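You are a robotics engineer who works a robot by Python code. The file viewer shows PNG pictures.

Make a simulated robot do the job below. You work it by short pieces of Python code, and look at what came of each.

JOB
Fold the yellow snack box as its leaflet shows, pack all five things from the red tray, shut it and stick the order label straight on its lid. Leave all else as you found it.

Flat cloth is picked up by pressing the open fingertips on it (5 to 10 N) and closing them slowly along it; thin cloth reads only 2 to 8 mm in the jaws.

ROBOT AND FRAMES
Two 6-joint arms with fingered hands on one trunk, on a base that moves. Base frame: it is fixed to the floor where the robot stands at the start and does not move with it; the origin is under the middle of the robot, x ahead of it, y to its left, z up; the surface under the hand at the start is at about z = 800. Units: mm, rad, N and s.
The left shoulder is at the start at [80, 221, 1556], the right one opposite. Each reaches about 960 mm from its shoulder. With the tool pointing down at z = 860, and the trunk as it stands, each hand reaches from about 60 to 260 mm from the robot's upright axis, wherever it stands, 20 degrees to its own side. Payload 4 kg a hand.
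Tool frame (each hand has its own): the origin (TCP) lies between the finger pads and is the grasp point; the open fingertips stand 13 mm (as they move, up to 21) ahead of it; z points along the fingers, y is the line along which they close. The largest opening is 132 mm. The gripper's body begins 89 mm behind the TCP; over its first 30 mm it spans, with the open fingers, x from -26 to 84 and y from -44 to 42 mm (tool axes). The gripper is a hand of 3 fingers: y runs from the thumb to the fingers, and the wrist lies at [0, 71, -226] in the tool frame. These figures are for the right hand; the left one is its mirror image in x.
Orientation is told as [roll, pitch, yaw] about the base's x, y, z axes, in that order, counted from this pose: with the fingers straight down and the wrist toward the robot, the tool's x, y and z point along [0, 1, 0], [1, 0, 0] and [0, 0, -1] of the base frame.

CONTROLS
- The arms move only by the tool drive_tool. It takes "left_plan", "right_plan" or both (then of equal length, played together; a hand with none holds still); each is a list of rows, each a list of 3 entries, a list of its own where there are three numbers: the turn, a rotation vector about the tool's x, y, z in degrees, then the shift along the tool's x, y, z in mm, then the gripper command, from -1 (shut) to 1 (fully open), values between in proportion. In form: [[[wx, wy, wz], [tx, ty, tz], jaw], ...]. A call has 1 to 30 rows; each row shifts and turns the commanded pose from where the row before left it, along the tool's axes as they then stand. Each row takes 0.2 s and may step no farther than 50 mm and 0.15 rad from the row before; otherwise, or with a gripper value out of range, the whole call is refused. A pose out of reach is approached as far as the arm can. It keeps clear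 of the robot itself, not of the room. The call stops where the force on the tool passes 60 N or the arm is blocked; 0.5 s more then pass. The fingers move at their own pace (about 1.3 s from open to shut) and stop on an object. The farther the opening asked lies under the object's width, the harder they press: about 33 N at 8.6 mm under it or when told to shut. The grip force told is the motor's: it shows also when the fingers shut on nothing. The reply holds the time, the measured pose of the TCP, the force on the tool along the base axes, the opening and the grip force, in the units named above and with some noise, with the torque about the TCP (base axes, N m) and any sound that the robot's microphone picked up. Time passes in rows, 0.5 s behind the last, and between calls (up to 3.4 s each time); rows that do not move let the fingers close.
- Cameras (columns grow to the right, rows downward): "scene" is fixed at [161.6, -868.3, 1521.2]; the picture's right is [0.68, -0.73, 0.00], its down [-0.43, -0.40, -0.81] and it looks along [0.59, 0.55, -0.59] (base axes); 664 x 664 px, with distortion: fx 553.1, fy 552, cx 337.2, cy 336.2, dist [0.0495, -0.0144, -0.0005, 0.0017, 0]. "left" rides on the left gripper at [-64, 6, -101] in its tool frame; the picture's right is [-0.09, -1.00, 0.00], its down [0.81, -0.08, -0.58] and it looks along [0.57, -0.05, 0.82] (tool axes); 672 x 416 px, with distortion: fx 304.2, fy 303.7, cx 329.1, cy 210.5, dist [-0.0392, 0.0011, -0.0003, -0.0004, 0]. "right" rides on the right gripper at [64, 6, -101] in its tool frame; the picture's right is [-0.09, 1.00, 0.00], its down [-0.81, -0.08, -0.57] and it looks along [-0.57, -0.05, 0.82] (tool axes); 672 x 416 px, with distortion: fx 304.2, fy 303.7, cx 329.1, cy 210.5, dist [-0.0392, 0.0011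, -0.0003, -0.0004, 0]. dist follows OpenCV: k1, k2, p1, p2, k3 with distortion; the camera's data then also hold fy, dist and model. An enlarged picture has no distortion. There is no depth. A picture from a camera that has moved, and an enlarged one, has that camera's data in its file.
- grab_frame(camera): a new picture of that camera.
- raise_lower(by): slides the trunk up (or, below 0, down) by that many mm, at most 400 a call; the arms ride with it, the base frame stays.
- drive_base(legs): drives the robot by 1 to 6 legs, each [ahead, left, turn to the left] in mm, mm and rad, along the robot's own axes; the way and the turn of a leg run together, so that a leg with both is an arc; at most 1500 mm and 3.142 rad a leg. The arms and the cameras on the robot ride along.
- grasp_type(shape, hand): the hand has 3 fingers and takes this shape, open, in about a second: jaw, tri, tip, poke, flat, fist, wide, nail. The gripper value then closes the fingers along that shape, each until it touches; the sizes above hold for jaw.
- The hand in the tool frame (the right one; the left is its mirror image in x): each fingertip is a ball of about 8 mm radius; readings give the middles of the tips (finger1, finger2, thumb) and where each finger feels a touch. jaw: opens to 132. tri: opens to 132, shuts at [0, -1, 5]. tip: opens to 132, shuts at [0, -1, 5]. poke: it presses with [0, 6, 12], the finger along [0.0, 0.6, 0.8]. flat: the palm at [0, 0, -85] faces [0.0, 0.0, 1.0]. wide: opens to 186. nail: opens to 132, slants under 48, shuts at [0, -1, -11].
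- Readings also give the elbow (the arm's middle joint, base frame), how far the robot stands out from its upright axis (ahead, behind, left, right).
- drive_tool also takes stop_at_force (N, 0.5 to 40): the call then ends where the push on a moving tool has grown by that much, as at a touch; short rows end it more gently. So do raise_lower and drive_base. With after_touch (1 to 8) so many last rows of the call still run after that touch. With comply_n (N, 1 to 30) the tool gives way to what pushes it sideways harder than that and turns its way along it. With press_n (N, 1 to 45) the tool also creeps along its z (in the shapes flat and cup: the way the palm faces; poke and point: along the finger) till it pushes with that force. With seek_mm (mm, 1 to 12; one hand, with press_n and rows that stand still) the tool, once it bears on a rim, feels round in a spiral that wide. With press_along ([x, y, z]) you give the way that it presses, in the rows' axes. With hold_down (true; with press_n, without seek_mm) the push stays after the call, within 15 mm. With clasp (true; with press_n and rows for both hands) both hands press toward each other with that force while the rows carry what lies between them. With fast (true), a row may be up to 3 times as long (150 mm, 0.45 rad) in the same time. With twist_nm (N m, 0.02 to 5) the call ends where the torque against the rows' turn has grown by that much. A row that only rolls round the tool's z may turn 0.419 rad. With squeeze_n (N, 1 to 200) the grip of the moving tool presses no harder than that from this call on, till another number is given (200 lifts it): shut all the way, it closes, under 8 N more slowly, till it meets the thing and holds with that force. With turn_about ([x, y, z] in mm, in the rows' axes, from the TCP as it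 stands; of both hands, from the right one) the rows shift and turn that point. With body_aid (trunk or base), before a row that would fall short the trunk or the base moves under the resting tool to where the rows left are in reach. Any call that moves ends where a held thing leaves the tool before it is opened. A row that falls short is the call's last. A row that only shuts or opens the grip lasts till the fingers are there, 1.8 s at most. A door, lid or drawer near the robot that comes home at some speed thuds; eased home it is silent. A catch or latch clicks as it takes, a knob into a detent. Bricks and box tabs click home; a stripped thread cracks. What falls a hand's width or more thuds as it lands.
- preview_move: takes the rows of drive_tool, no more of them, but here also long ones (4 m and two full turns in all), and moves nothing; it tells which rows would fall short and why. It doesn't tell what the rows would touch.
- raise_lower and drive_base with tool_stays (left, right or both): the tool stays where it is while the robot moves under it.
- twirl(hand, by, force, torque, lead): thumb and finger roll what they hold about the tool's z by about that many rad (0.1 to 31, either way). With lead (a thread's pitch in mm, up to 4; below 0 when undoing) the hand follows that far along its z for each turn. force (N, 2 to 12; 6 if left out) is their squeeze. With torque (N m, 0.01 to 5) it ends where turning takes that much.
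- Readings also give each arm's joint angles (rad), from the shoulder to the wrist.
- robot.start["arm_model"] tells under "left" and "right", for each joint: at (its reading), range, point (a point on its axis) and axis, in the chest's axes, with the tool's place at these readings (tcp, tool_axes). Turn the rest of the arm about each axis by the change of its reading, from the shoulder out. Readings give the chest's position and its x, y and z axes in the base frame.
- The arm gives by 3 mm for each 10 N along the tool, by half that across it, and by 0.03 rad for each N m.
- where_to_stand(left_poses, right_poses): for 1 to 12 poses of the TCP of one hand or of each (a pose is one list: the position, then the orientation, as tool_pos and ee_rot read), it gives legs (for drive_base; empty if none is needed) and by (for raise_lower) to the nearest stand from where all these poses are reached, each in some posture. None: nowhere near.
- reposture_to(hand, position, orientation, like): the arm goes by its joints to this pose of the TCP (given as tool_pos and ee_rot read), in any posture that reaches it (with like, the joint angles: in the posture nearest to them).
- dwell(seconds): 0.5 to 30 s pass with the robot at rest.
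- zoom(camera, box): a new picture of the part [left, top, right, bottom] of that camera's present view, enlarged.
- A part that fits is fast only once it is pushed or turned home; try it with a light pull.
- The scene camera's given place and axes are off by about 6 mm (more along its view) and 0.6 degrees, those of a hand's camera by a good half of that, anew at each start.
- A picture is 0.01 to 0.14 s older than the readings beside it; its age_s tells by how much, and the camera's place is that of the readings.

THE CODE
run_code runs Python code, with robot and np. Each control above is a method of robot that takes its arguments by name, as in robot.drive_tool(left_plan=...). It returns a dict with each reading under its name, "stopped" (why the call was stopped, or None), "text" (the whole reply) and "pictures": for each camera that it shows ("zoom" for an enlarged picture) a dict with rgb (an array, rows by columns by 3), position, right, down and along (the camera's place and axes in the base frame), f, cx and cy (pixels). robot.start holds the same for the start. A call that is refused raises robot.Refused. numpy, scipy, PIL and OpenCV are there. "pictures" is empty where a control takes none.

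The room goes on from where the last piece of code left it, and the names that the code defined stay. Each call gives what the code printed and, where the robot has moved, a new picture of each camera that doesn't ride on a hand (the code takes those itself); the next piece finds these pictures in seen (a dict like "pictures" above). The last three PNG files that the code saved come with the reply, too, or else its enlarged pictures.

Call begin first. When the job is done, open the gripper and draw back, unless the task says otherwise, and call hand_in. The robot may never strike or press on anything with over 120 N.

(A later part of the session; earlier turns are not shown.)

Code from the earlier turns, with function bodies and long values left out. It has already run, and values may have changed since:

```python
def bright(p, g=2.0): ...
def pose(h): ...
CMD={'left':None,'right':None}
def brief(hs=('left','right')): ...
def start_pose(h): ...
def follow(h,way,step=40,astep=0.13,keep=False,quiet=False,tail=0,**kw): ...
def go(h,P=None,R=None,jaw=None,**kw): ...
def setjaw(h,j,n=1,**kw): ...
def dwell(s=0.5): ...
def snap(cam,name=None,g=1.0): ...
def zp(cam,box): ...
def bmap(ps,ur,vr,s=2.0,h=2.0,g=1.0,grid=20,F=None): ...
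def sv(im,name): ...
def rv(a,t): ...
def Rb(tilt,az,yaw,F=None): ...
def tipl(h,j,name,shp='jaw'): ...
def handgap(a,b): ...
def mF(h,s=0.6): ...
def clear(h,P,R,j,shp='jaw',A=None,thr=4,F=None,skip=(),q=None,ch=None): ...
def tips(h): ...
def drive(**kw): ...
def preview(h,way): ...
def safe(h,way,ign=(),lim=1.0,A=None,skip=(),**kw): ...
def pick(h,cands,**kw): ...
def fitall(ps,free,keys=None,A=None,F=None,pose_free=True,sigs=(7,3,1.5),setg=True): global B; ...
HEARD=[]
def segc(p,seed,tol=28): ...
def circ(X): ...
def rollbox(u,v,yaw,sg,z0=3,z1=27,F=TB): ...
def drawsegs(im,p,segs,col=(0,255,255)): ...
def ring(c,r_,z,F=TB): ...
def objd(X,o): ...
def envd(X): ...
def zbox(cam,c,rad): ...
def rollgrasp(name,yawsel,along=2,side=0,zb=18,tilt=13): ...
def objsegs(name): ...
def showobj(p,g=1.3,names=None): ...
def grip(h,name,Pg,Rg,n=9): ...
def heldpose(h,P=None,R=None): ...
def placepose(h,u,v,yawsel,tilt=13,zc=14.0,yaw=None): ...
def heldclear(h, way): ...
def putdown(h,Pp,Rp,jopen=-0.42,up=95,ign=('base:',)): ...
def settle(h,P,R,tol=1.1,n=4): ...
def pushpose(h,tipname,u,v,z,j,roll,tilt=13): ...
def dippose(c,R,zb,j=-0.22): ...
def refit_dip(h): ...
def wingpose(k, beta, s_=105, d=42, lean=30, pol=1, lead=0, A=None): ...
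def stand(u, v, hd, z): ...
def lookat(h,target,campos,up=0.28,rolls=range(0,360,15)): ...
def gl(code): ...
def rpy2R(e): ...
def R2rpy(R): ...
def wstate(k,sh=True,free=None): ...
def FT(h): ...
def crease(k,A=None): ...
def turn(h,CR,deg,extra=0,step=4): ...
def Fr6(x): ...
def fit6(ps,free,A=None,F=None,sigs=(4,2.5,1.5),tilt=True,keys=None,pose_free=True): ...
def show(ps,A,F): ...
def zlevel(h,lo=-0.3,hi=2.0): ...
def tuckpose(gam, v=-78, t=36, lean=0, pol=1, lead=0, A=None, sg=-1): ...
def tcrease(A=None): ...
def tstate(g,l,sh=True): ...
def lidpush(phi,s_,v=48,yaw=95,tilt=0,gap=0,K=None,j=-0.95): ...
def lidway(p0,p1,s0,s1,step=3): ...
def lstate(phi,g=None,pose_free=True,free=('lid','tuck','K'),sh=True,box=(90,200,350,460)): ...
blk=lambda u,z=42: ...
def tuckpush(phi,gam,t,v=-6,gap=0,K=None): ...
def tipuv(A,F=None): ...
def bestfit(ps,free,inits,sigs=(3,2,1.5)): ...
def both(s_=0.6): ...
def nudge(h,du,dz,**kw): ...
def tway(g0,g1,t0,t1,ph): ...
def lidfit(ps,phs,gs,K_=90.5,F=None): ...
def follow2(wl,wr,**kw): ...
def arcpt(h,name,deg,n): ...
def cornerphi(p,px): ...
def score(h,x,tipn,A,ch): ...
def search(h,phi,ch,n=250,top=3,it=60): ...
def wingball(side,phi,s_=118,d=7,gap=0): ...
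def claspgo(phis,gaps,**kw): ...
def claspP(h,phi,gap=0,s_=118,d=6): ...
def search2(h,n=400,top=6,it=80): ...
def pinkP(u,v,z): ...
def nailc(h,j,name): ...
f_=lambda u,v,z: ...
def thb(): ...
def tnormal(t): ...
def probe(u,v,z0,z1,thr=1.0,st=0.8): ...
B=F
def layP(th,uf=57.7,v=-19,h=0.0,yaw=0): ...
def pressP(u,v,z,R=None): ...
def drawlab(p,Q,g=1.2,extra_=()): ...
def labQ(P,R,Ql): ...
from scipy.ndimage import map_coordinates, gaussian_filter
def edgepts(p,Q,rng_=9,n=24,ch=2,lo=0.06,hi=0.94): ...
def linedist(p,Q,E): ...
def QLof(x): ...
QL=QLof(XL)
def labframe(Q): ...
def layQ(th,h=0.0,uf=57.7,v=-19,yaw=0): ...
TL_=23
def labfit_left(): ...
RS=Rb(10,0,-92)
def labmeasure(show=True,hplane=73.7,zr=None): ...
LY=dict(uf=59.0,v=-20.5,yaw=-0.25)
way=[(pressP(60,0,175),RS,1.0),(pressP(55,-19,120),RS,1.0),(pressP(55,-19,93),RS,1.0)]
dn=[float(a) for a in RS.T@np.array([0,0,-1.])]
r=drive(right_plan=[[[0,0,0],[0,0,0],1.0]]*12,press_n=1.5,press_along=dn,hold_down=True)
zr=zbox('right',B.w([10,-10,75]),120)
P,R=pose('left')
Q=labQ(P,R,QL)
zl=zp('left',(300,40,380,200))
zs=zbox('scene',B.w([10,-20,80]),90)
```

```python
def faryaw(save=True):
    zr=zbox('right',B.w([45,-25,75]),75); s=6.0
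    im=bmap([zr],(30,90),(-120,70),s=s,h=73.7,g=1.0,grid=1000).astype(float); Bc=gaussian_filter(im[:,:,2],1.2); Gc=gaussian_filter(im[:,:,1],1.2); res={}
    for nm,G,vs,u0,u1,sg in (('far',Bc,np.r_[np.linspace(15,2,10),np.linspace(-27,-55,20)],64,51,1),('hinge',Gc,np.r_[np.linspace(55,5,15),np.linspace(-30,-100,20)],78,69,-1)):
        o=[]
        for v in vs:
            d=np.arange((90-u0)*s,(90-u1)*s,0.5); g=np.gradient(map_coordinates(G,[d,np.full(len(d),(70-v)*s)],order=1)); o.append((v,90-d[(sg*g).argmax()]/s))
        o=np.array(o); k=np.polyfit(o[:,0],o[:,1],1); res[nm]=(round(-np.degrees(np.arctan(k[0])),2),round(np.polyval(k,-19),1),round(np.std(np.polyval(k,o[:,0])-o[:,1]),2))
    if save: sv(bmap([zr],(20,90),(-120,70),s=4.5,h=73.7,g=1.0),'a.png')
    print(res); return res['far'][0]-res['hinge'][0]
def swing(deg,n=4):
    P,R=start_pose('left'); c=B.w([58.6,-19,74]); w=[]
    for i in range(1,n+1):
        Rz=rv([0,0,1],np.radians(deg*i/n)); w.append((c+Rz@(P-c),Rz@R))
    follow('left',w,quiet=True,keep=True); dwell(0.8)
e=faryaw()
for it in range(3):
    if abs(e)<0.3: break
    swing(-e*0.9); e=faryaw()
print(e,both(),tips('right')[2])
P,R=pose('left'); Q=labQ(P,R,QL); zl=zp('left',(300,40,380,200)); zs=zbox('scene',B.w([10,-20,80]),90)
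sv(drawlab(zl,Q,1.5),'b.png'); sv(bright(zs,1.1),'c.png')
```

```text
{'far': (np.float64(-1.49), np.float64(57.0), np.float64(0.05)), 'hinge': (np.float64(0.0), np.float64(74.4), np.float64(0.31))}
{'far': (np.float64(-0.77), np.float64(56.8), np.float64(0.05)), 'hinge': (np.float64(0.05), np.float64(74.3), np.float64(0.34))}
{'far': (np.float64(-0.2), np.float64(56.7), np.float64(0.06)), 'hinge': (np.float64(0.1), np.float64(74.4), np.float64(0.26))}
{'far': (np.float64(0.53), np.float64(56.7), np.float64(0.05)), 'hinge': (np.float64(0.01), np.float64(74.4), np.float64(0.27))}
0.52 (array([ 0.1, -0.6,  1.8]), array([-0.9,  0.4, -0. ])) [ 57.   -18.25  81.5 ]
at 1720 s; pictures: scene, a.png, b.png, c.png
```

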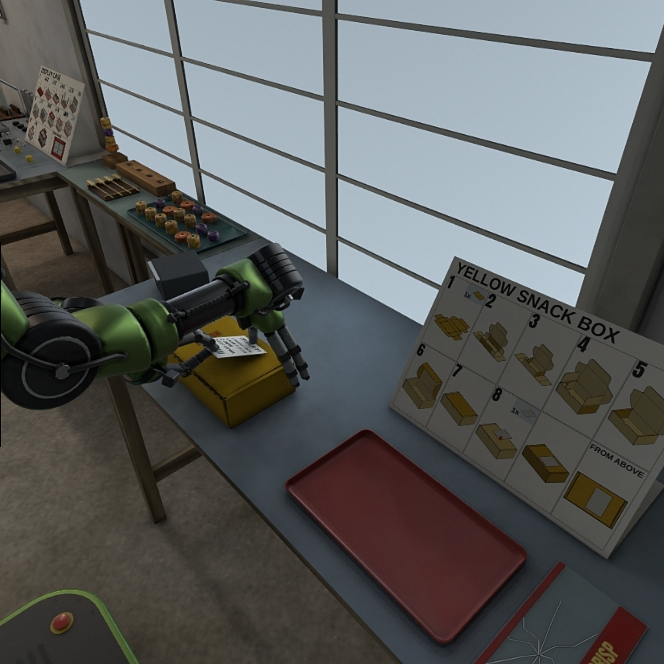

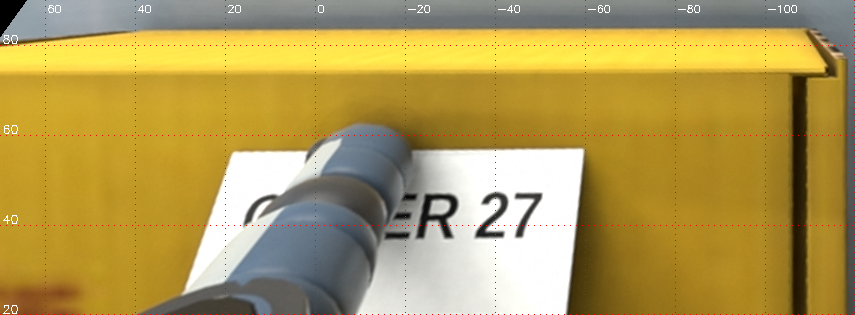

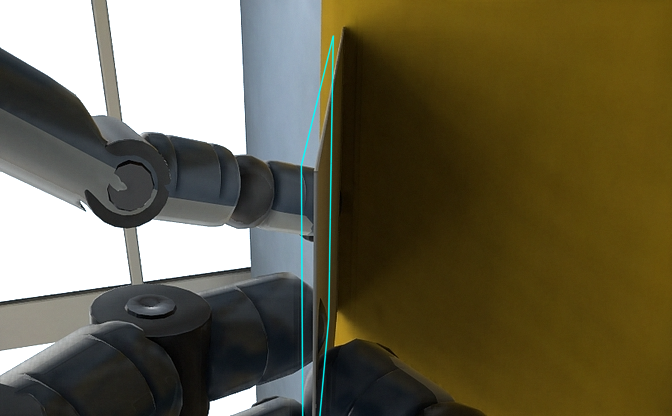

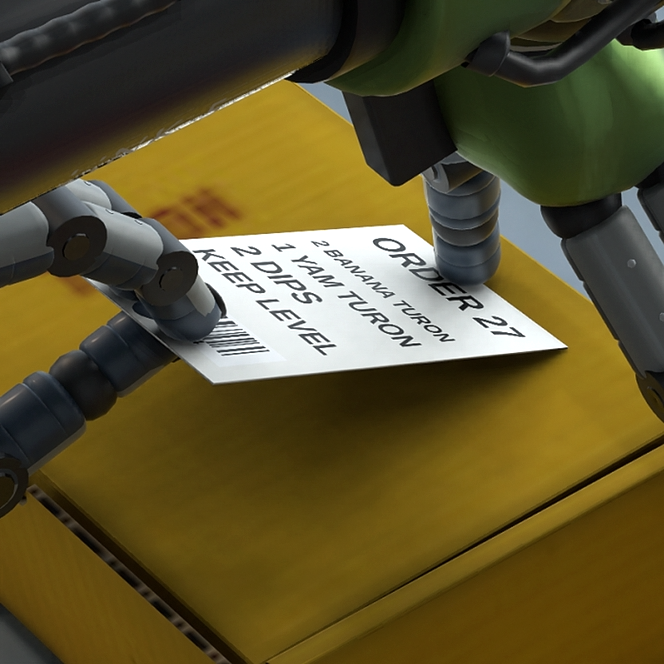

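```python
Pr,Rr=pose('right'); dn=[float(a) for a in Rr.T@np.array([0,0,-1.])]; st=[float(a) for a in Rr.T@(B.R@np.array([-1.0,0,0.4]))]
r=drive(right_plan=[[[0,0,0],st,1.0]]*6+[[[0,0,0],[0,0,0],1.0]]*6,press_n=1.5,press_along=dn,hold_down=True); CMD['right']=None
dwell(1.0); print(both(),tips('right')[2],FT('right'))
e=faryaw()
for it in range(3):
    if abs(e)<0.35: break
    swing(-e*0.8); e=faryaw()
print(e,both(),tips('right')[2])
P,R=pose('left'); Q=labQ(P,R,QL); zl=zp('left',(300,40,380,200)); zs=zbox('scene',B.w([10,-20,80]),90)
sv(drawlab(zl,Q,1.5),'b.png'); sv(bright(zs,1.1),'c.png'); print(tips('left'))
```

```text
(array([ 1.4, -0.4,  1.9]), array([-1.7,  0.2,  0.3])) [ 49.39 -19.69  85.9 ] (array([1.3, 0. , 1.6]), array([ 0.13, -0.08, -0.06]), 131.3, 'right_touch: [-, -, [-4.0, -75.1, 11.1]]')
{'far': (np.float64(0.72), np.float64(57.6), np.float64(0.05)), 'hinge': (np.float64(0.03), np.float64(74.8), np.float64(0.31))}
{'far': (np.float64(0.66), np.float64(57.4), np.float64(0.05)), 'hinge': (np.float64(0.03), np.float64(74.8), np.float64(0.32))}
{'far': (np.float64(-0.25), np.float64(57.2), np.float64(0.05)), 'hinge': (np.float64(0.06), np.float64(74.9), np.float64(0.33))}
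-0.31 (array([ 0.5, -0.1,  1.5]), array([-1. , -0.4,  0.5])) [ 49.37 -19.18  85.7 ]
[[-37.54 -34.4  123.87]
 [-36.83 -10.65 123.11]
 [-41.1  -21.12 111.32]]
at 1730 s; pictures: scene, a.png, b.png, c.png
```

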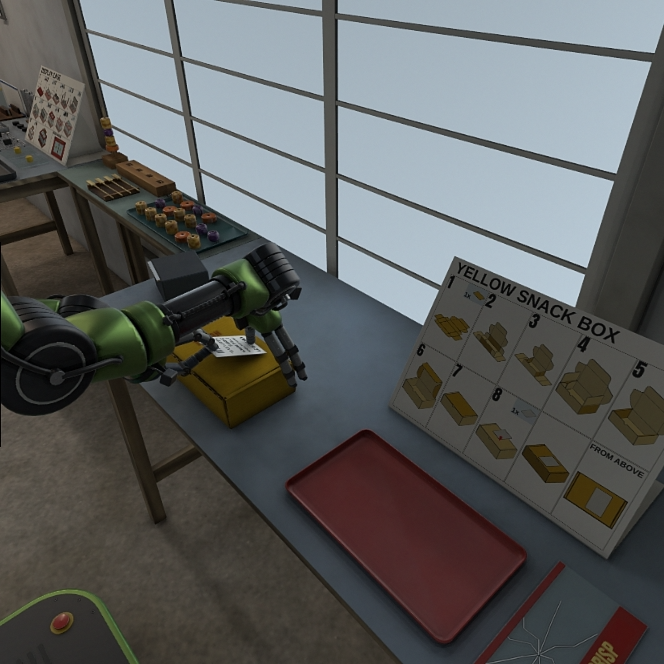

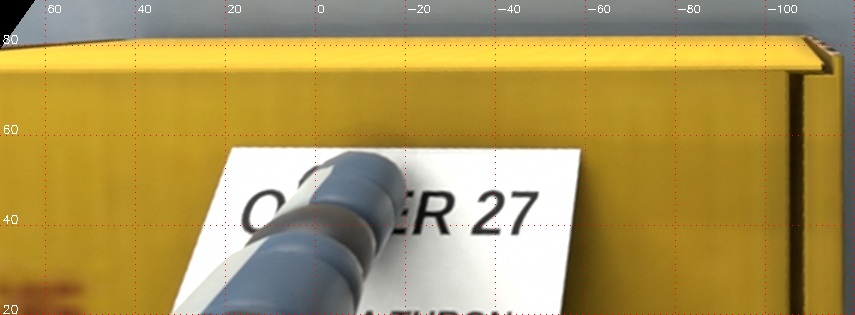

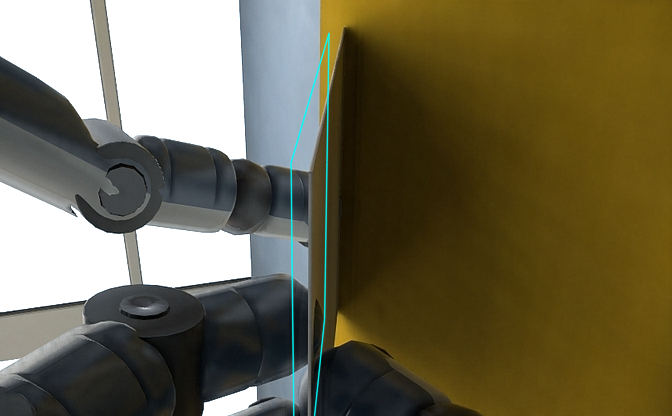

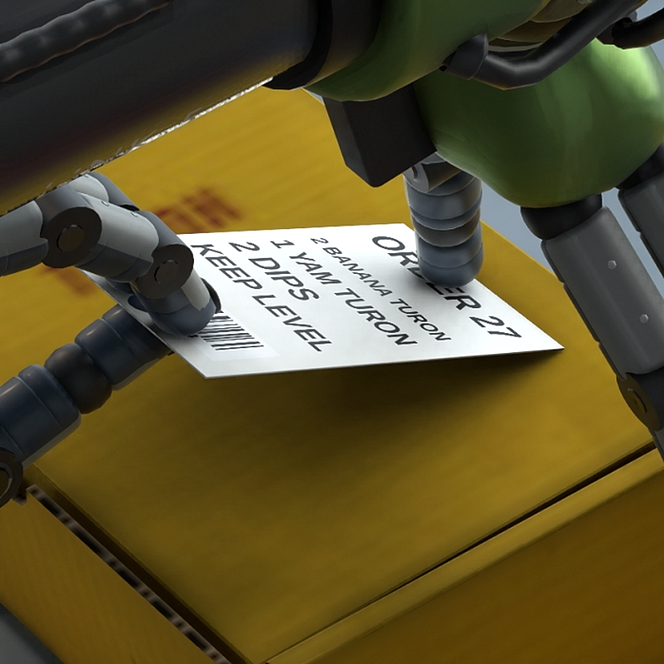

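```python
JO=-0.75
P,R=pose('left'); print(clear('left',P,R,JO,thr=12))
setjaw('left',JO,4); dwell(1.0); print(tips('left'),FT('left'),both(),tips('right')[2])
e=faryaw()
P,R=pose('left'); c0=B.b(P+R@tipl('left',JO,'th')); print(c0)
def downP(dp,u,z):
    R2=rv(B.R[:,1],np.radians(dp))@R; return B.w([u,c0[1],z])-R2@tipl('left',JO,'th'),R2
for dp,u,z in ((5,-46,98),(10,-47,94),(15,-48,90),(20,-49,87),(20,-55,87),(20,-62,86),(20,-70,86)):
    P2,R2=downP(dp,u,z); print(dp,u,z,clear('left',P2,R2,JO,thr=8),B.b(P2+R2@tipl('left',JO,'f1')).round(0),handgap((P2,R2,JO,'jaw'),(*pose('right'),1.0,'jaw'))[0])
zs=zbox('scene',B.w([10,-20,80]),90); sv(bright(zp('left',(255,30,420,300)),1.4),'b.png'); sv(bright(zs,1.1),'c.png')
```

```text
{'F:thm': 10.4}
[[-33.65 -34.55 130.38]
 [-33.85 -11.   133.19]
 [-45.01 -20.08 100.87]] (array([-0.3,  0.1, -0.1]), array([ 0.01, -0.02, -0.03]), 16.7, '') (array([ 0.3, -0. ,  1.4]), array([-0. , -0.4, -0.3])) [ 48.35 -19.17  84.5 ]
{'far': (np.float64(-0.36), np.float64(57.4), np.float64(0.05)), 'hinge': (np.float64(0.07), np.float64(75.3), np.float64(0.28))}
[-44.79 -20.16 101.87]
5 -46 98 {} [-33. -35. 125.] 48.5
10 -47 94 {} [-32. -35. 120.] 47.0
15 -48 90 {} [-31. -35. 114.] 46.0
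20 -49 87 {'F:thm': 7.8} [-30. -35. 110.] 45.3
20 -55 87 {'F:thm': 7.9} [-36. -35. 110.] 47.6
20 -62 86 {'F:thd': 6.7, 'lid:thd': 8.0, 'lid:thTIP': 7.6} [-43. -35. 109.] 51.4
20 -70 86 {'F:thd': 6.0, 'F:thTIP': 7.4, 'lid:thTIP': 7.8} [-51. -35. 109.] 55.7
at 1734 s; pictures: scene, a.png, b.png, c.png
```

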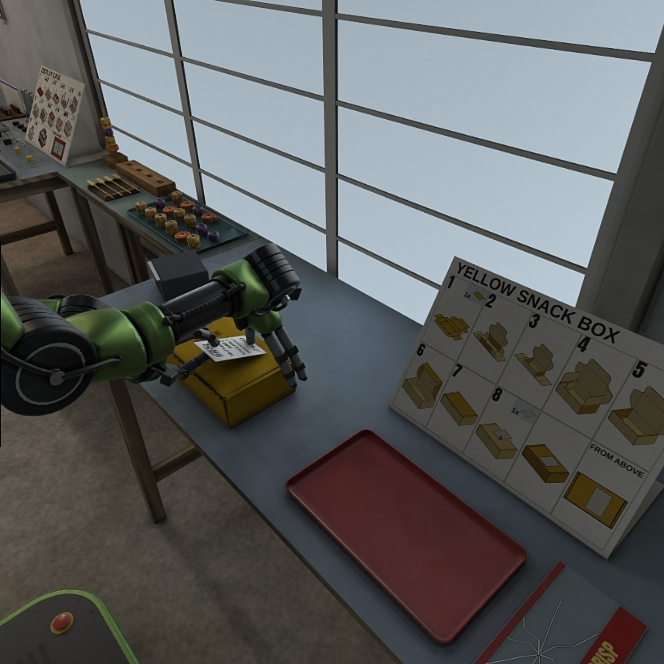

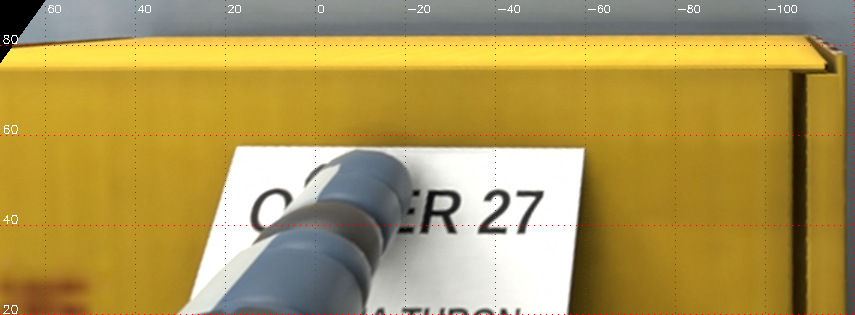

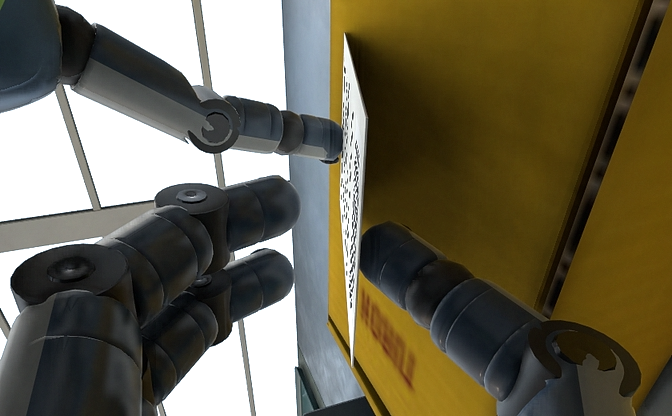

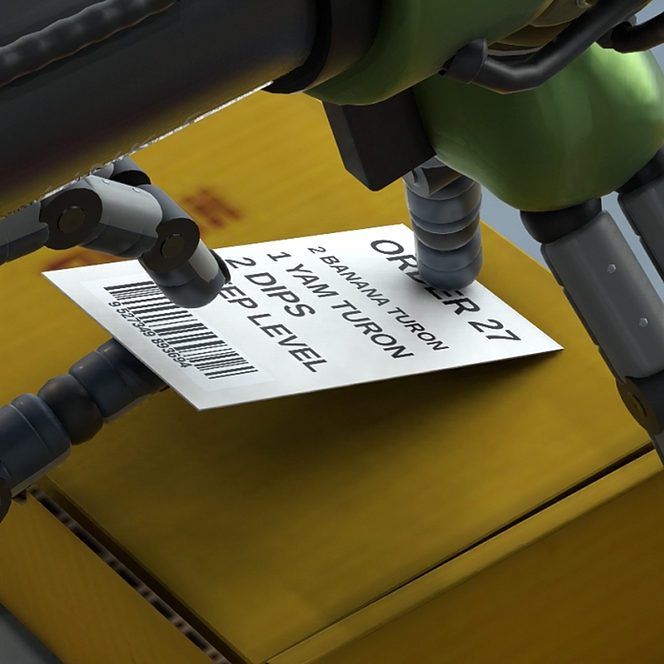

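```python
way=[downP(*a)+(JO,) for a in ((5,-46,98),(10,-47,94),(15,-48,90),(20,-49,86.5))]
print(preview('left',way)); follow('left',way,step=1.5,astep=0.02,quiet=True,keep=True); dwell(1.0)
print(tips('left')[2],both(),tips('right')[2]); e=faryaw()
zs=zbox('scene',B.w([10,-20,80]),90); sv(bright(zp('left',(255,30,420,300)),1.4),'b.png'); sv(bright(zs,1.1),'c.png')
```

```text
ok
[-48.8  -20.56  85.6 ] (array([0.4, 0. , 1.6]), array([-0.1, -0. , -0. ])) [ 49.78 -19.55  83.79]
{'far': (np.float64(-0.28), np.float64(57.4), np.float64(0.06)), 'hinge': (np.float64(0.03), np.float64(75.4), np.float64(0.32))}
at 1740 s; pictures: scene, a.png, b.png, c.png
```

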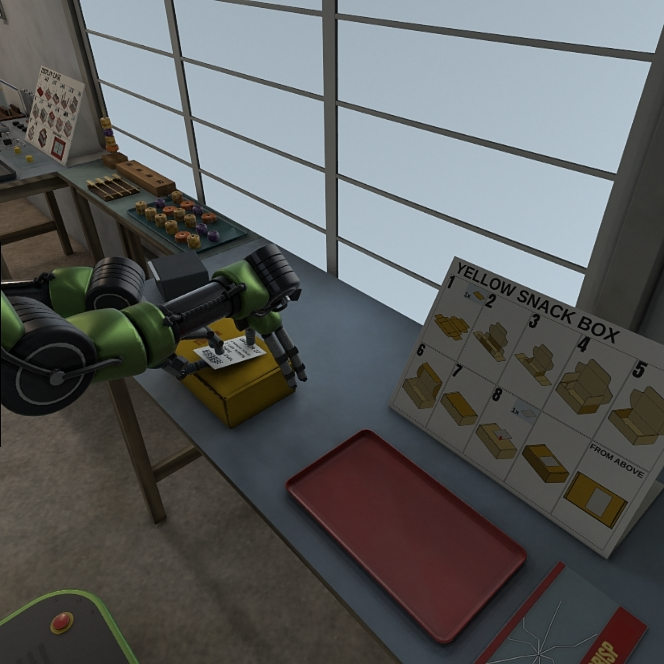

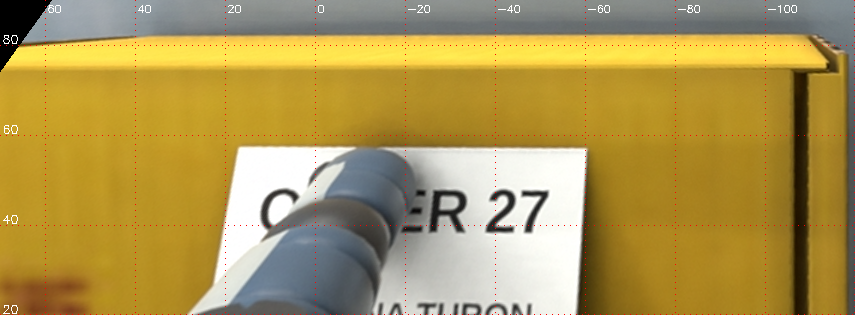

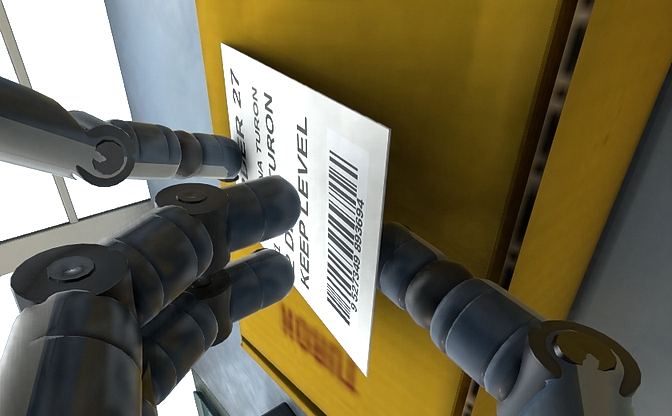

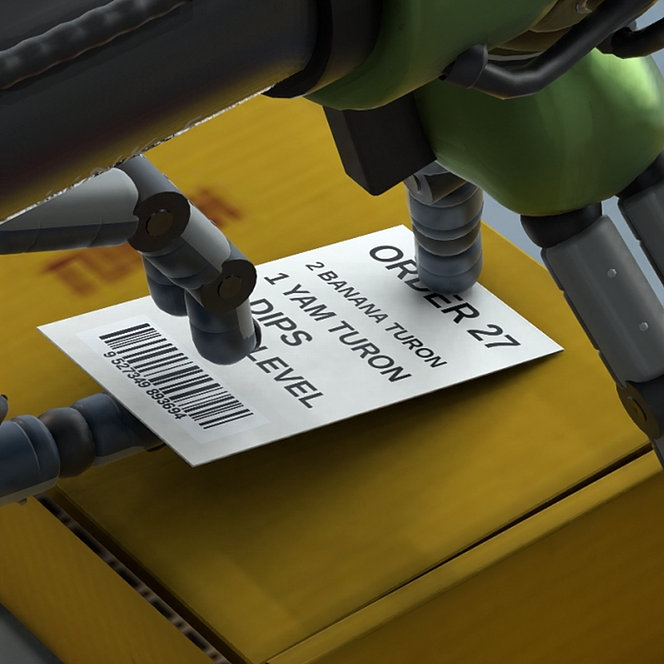

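```python
way=[downP(*a)+(JO,) for a in ((20,-55,85.5),(20,-62,85),(20,-70,85),(20,-76,86))]
follow('left',way,step=1.0,astep=0.02,quiet=True,keep=True); dwell(1.5)
print(tips('left')[2],both(),tips('right')[2],HEARD[-2:]); e=faryaw()
zs=zbox('scene',B.w([10,-20,80]),90); sv(bright(snap('left'),1.3),'b.png'); sv(bright(zs,1.1),'c.png')
```

```text
[-77.17 -19.61  85.9 ] (array([-0.8, -0.5,  1.8]), array([ 0. ,  0.2, -0. ])) [ 50.23 -19.66  80.39] [(774.9, 'heard: click, click'), (779.4, 'heard: click, click')]
{'far': (np.float64(-0.25), np.float64(56.4), np.float64(0.05)), 'hinge': (np.float64(0.05), np.float64(74.1), np.float64(0.33))}
at 1749 s; pictures: scene, a.png, b.png, c.png
```

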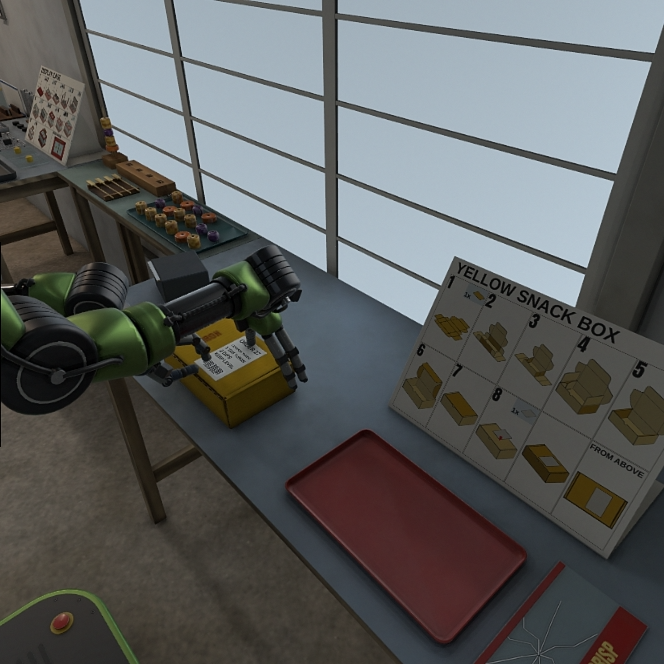

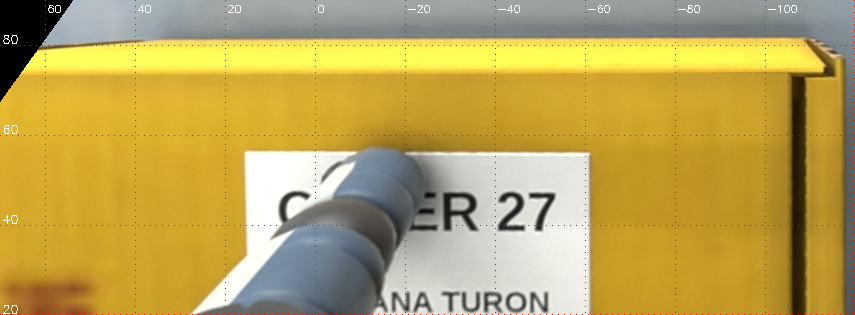

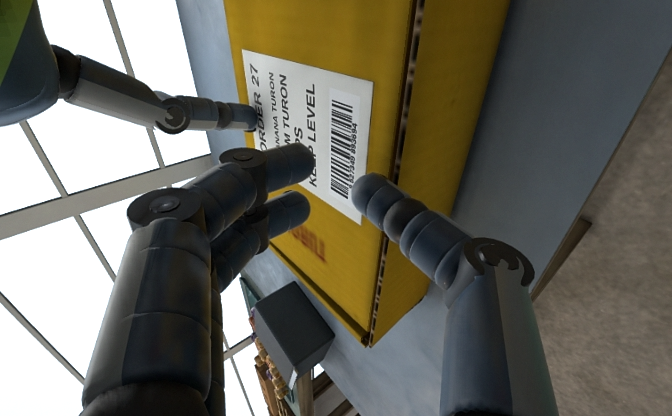

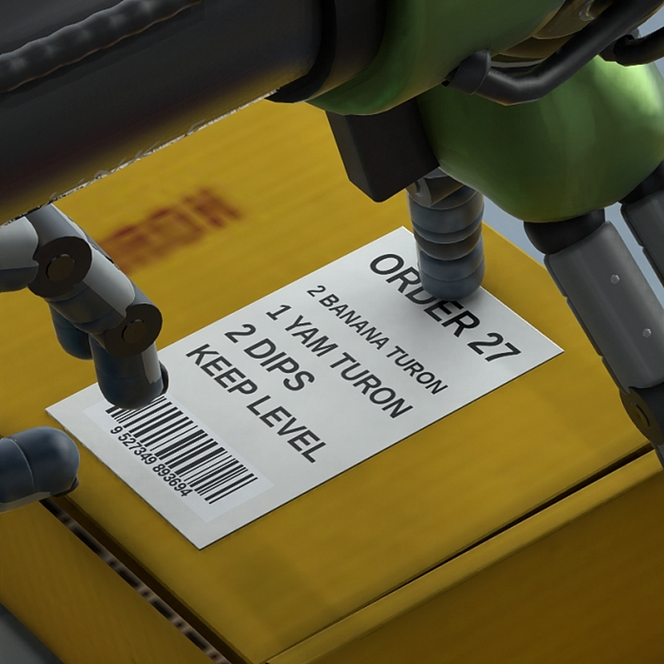

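```python
Pl,Rl=start_pose('left')
pick('left',[[(Pl+B.R@np.array([-22,0,10]),Rl,JO),(Pl+B.R@np.array([-45,60,40]),Rl,JO),(B.w([-130,210,170]),Rb(55,0,10),JO)],[(Pl+B.R@np.array([-22,0,10]),Rl,JO),(Pl+B.R@np.array([-40,120,50]),Rl,JO)]],lim=3,step=15)
dn=[float(a) for a in pose('right')[1].T@np.array([0,0,-1.])]
r=drive(right_plan=[[[0,0,0],[0,0,0],1.0]]*12,press_n=6,press_along=dn); CMD['right']=None; print(both(),tips('right')[2],HEARD[-1:])
def dab(u,v,N=6,rows=10):
    t=tips('right')[2]
    follow('right',[(pressP(t[0],t[1],89),RS,1.0),(pressP(u,v,89),RS,1.0),(pressP(u,v,83.5),RS,1.0)],step=8,quiet=True)
    r=drive(right_plan=[[[0,0,0],[0,0,0],1.0]]*rows,press_n=N,press_along=[float(a) for a in RS.T@np.array([0,0,-1.])]); CMD['right']=None
    f,t=mF('right',0.6); print((u,v),f.round(1),tips('right')[2],HEARD[-1:])
dab(0,-21)
t=tips('right')[2]; follow('right',[(pressP(t[0],t[1],100),RS,1.0)],step=6,quiet=True)
safe('right',[(pressP(0,-21,150),RS,1.0),(B.w([25,-19,205]),Rb(12,0,-90),1.0)],lim=8); dwell(1.0)
o=labmeasure(True,hplane=72.7); zs=zbox('scene',B.w([0,-10,60]),150); sv(bright(zs,1.2),'c.png')
```

```text
L [514.3  90.3 969.6] [-14.1 -53.9  12.6] F [-0.3  0.1 -0.7] w 16.7 g 0.0 q [ 0.04 -0.41  0.    2.14  0.13 -1.46  0.08]
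(array([-0.7, -0.5,  6.2]), array([-0.3, -0.1, -0.2])) [ 48.84 -17.8   80.07] [(779.4, 'heard: click, click')]
(0, -21) [-0.6 -1.3  5.6] [  0.73 -21.56  79.2 ] [(779.4, 'heard: click, click')]
  R [ 651.7 -151.9 1005.2] [ 11.6   0.1 -95.2] F [ 0.  -0.2 -1.2] w 130.6 g 0.1 q [-0.28  0.35  0.    1.52  0.61 -1.48  1.85]
far yaw -0.23 at0 57.7 at57 57.9
back yaw 0.14 at0 75.7 at57 75.5
boxL yaw 0.25 at0 118.4 at57 118.6
boxR yaw 0.16 at0 -117.9 at57 -117.8
labL yaw -0.11 at0 16.5 at57 16.3
labR yaw -0.62 at0 -60.1 at57 -60.7
at 1767 s; pictures: scene, a.png, c.png
```

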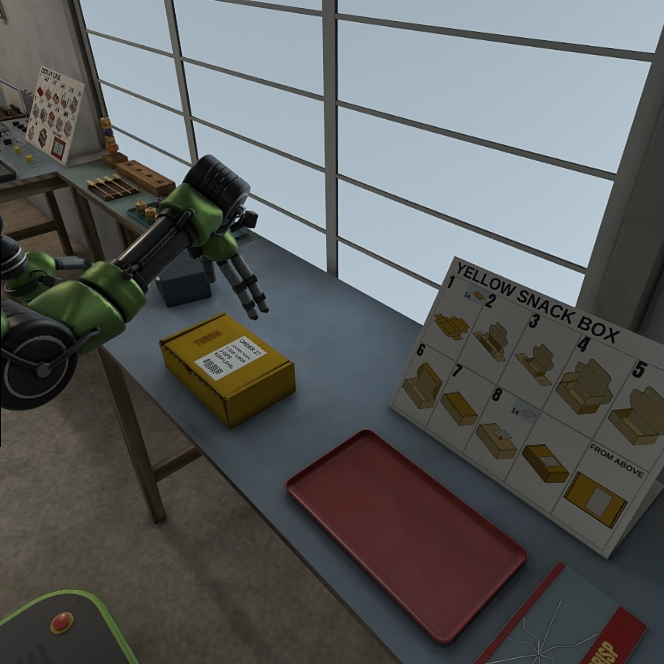

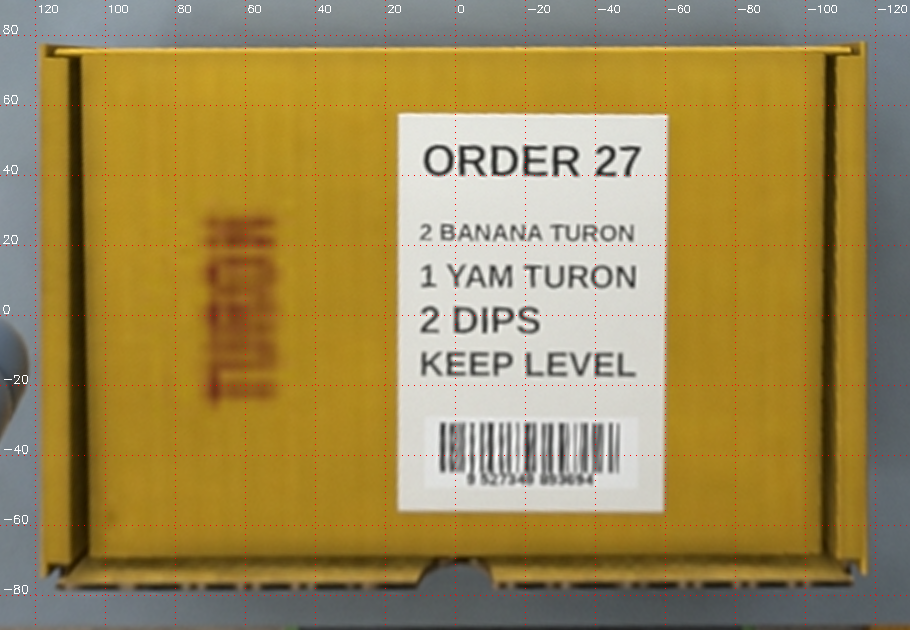

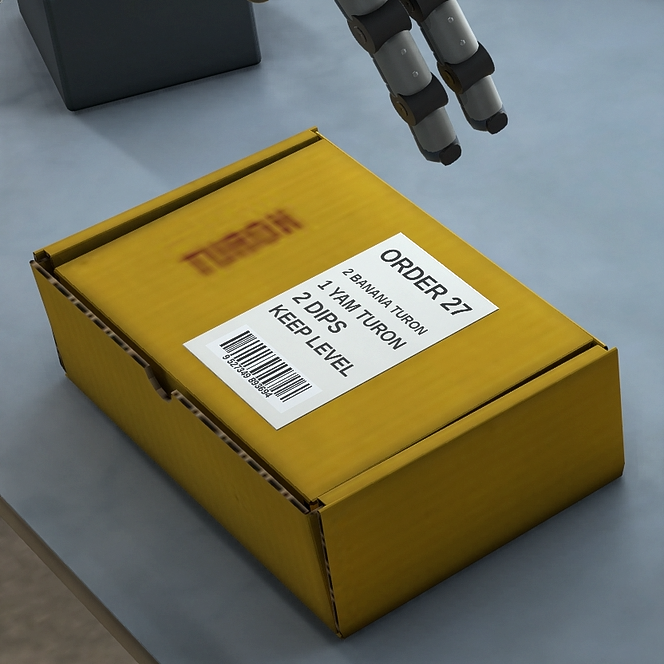

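```python
safe('right',[(pressP(40,5,150),RS,1.0),(pressP(46,6,95),RS,1.0)],lim=8)
for u,v in ((46,5),(46,-49),(0,-49),(-45,-49),(-45,-22),(-45,5),(0,5),(0,-22)):
    dab(u,v,N=7,rows=9)
t=tips('right')[2]; follow('right',[(pressP(t[0],t[1],100),RS,1.0)],step=6,quiet=True)
safe('right',[(pressP(0,-21,150),RS,1.0),(B.w([25,-19,205]),Rb(12,0,-90),1.0)],lim=8); dwell(1.0)
o=labmeasure(True,hplane=72.7); zs=zbox('scene',B.w([0,-10,60]),150); sv(bright(zs,1.2),'c.png')
```

```text
R [ 665.3 -201.6  898.1] [ 10.1   0.5 -96.5] F [ 0.7 -0.6 -0.6] w 130.6 g 0.1 q [-0.18  0.38  0.    1.18  0.68 -1.29  1.6 ]
(46, 5) [-0.6 -2.2  7.5] [46.05  7.   79.64] [(779.4, 'heard: click, click')]
(46, -49) [-0.7 -0.5  6.9] [ 44.72 -48.72  78.81] [(779.4, 'heard: click, click')]
(0, -49) [-0.2 -1.   8.2] [  1.52 -49.88  80.02] [(779.4, 'heard: click, click')]
(-45, -49) [-0.6 -1.2  8.3] [-44.92 -48.68  78.12] [(779.4, 'heard: click, click')]
(-45, -22) [-1.7 -1.3  7.4] [-46.14 -20.76  76.13] [(779.4, 'heard: click, click')]
(-45, 5) [-0.9 -0.8  8.1] [-43.71   6.62  77.37] [(779.4, 'heard: click, click')]
(0, 5) [-1.1 -1.4  6.5] [ 1.66  3.27 78.27] [(779.4, 'heard: click, click')]
(0, -22) [-0.4 -1.3  7.1] [ -1.24 -21.1   77.09] [(779.4, 'heard: click, click')]
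  R [ 653.  -149.1 1004.3] [ 11.6  -0.5 -95.3] F [ 0.4  0.  -1.1] w 131.8 g 0.0 q [-0.28  0.36  0.    1.51  0.6  -1.48  1.86]
far yaw -0.28 at0 57.1 at57 57.4
back yaw 0.17 at0 75.1 at57 74.9
boxL yaw 0.21 at0 116.8 at57 117.0
boxR yaw 0.16 at0 -118.6 at57 -118.4
labL yaw -0.02 at0 15.3 at57 15.3
labR yaw -0.60 at0 -60.9 at57 -61.5
at 1809 s; pictures: scene, a.png, c.png
```

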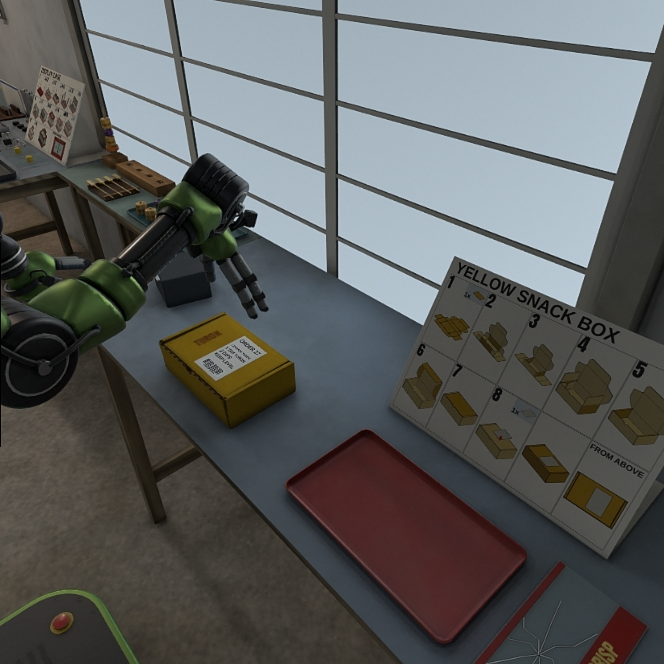

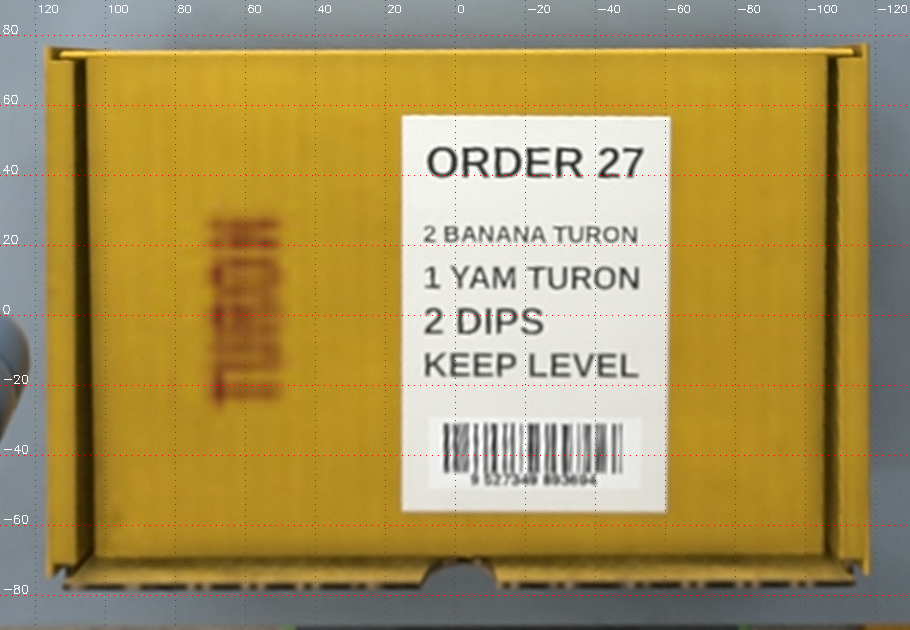

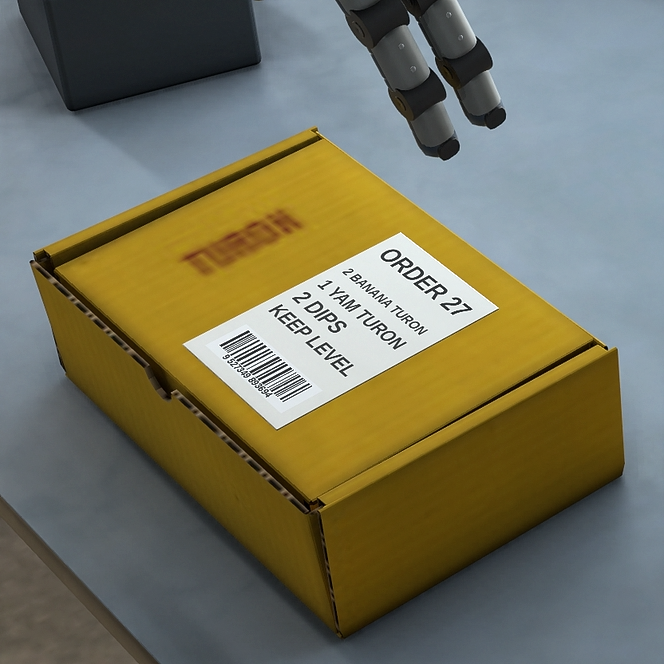

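```python
zs0=zbox('scene',B.w([0,-10,60]),150)
safe('right',[(pressP(0,-22,150),RS,1.0),(pressP(0,-22,92),RS,1.0)],lim=6)
dab(0,-22,N=2.5,rows=9)
Rr=pose('right')[1]; st=[float(a) for a in Rr.T@(B.R@np.array([0,1.0,0]))]
r=drive(right_plan=[[[0,0,0],st,1.0]]*5+[[[0,0,0],[0,0,0],1.0]]*3,press_n=2.5,press_along=[float(a) for a in Rr.T@np.array([0,0,-1.])]); CMD['right']=None
print(mF('right'),tips('right')[2])
t=tips('right')[2]; follow('right',[(pressP(t[0],t[1],100),RS,1.0)],step=6,quiet=True)
safe('right',[(pressP(0,-21,150),RS,1.0),(B.w([25,-19,205]),Rb(12,0,-90),1.0)],lim=8); dwell(1.0)
o=labmeasure(True,hplane=72.7); zs=zbox('scene',B.w([0,-10,60]),150)
d=np.abs(zs['rgb'].astype(int)-zs0['rgb'].astype(int)).clip(0,85).astype(np.uint8)*3; sv(d,'b.png'); sv(bright(zs,1.2),'c.png')
```

```text
R [ 617.5 -228.8  895.6] [ 10.    0.4 -96.7] F [ 0.6  0.6 -0.1] w 131.8 g 0.0 q [-0.13  0.22  0.    1.39  0.68 -1.36  1.61]
(0, -22) [ 0.1 -0.   2.4] [ -0.51 -20.    78.16] [(779.4, 'heard: click, click')]
(array([-0.22, -0.84,  1.69]), 'right_touch: [-, -, [-1.3, -74.7, 12.1]]') [ -1.12 -15.04  79.21]
  R [ 653.6 -149.9 1005.8] [ 11.9  -0.3 -95.1] F [ 0.   0.9 -0.2] w 131.5 g 0.0 q [-0.28  0.36  0.    1.52  0.6  -1.48  1.85]
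far yaw -0.28 at0 57.7 at57 58.0
back yaw 0.18 at0 75.6 at57 75.4
boxL yaw 0.30 at0 115.8 at57 116.1
boxR yaw 0.16 at0 -118.7 at57 -118.5
labL yaw -0.00 at0 15.1 at57 15.1
labR yaw -0.62 at0 -61.2 at57 -61.8
at 1821 s; pictures: scene, a.png, b.png, c.png
```

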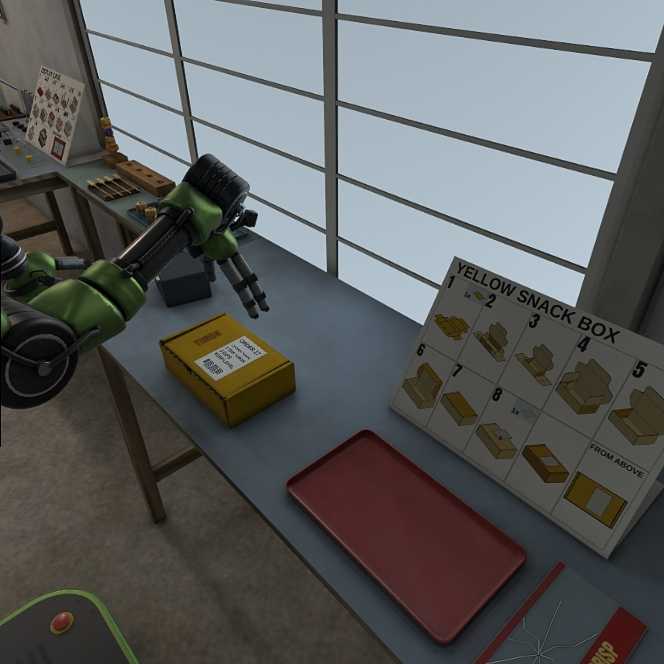

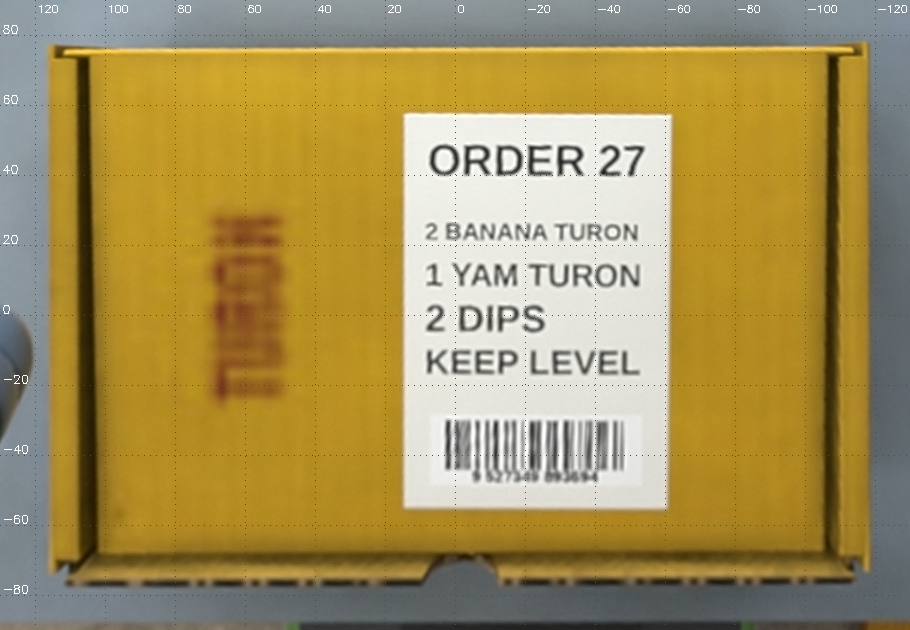

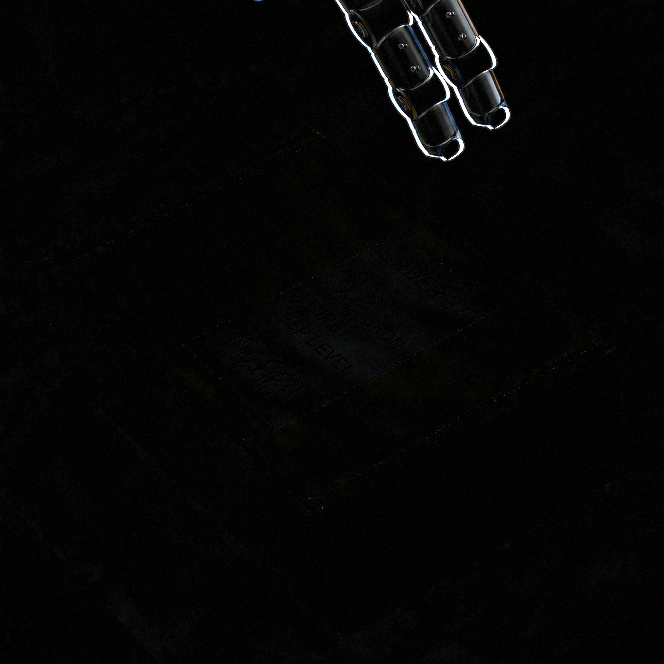

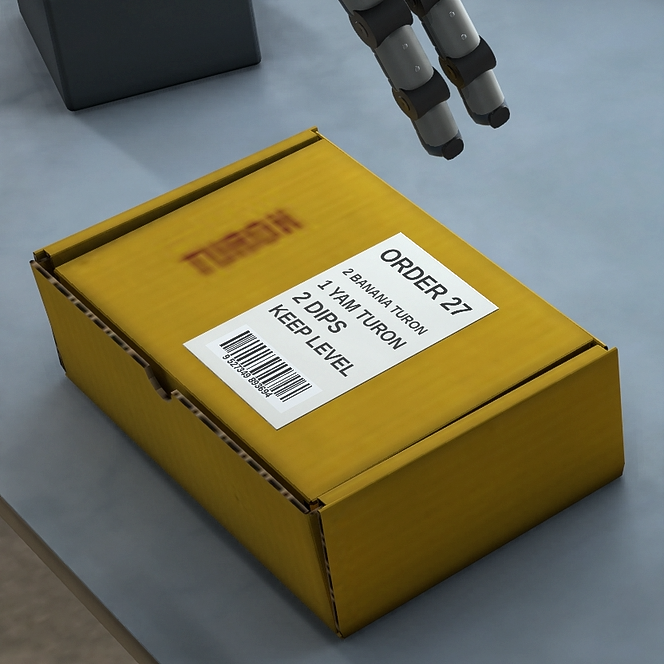

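```python
pick('right',[[(B.w([-60,-120,260]),Rb(25,0,-95),1.0),(B.w([-170,-230,260]),Rb(35,0,-95),1.0)],[(B.w([-100,-180,270]),Rb(25,0,-95),1.0)]],lim=15)
Pl,Rl=pose('left')
pick('left',[[(Pl+B.R@np.array([-30,20,90]),Rl,1.0)],[(Pl+B.R@np.array([0,20,90]),Rl,1.0)]],lim=15)
dwell(15)
ps=[zbox('scene',B.w([0,0,40]),170)]
A,F=fitall(ps,('lid','F','K','SR','SL'),pose_free=True,setg=False,sigs=(2,1.2))
sv(bright(ps[0],1.3),'a.png')
s0=robot.start['pictures']['scene']['rgb']; s1=robot.grab_frame(camera='scene')['pictures']['scene']['rgb']
sv(np.hstack([s0,s1]),'b.png'); sv((np.abs(s0.astype(int)-s1.astype(int)).clip(0,63)*4).astype(np.uint8),'c.png'); brief()
```

```text
R [ 512.1 -299.6 1069. ] [ 24.9   2.3 -99. ] F [0.6 1.4 0.2] w 131.5 g 0.0 q [ 0.07 -0.12  0.    2.24  0.74 -1.65  1.66]
  L [ 487.5  113.8 1062.4] [-14.1 -53.9  12.6] F [0.5 0.2 0.2] w 114.9 g 0.0 q [ 0.15 -0.44  0.    2.43  0.16 -1.74  0.01]
fit Fr(627.7,-132.7,-4.65) [-12.94  -3.62] {'lid': 89.4, 'F': 88.7, 'K': 92.6, 'SR': 90.9, 'SL': 88.2} score 92
  L [ 487.6  113.7 1062.4] [-14.1 -53.9  12.6] F [-0.4 -0.3 -0.2] w 130.9 g 0.1 q [ 0.15 -0.44  0.    2.43  0.16 -1.74  0.01]
  R [ 512.1 -299.6 1068.8] [ 24.9   2.2 -99.1] F [ 0.7 -0.4  0.1] w 131.5 g 0.1 q [ 0.07 -0.12  0.    2.24  0.73 -1.65  1.67]
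at 1839 s; pictures: scene, a.png, b.png, c.png
```

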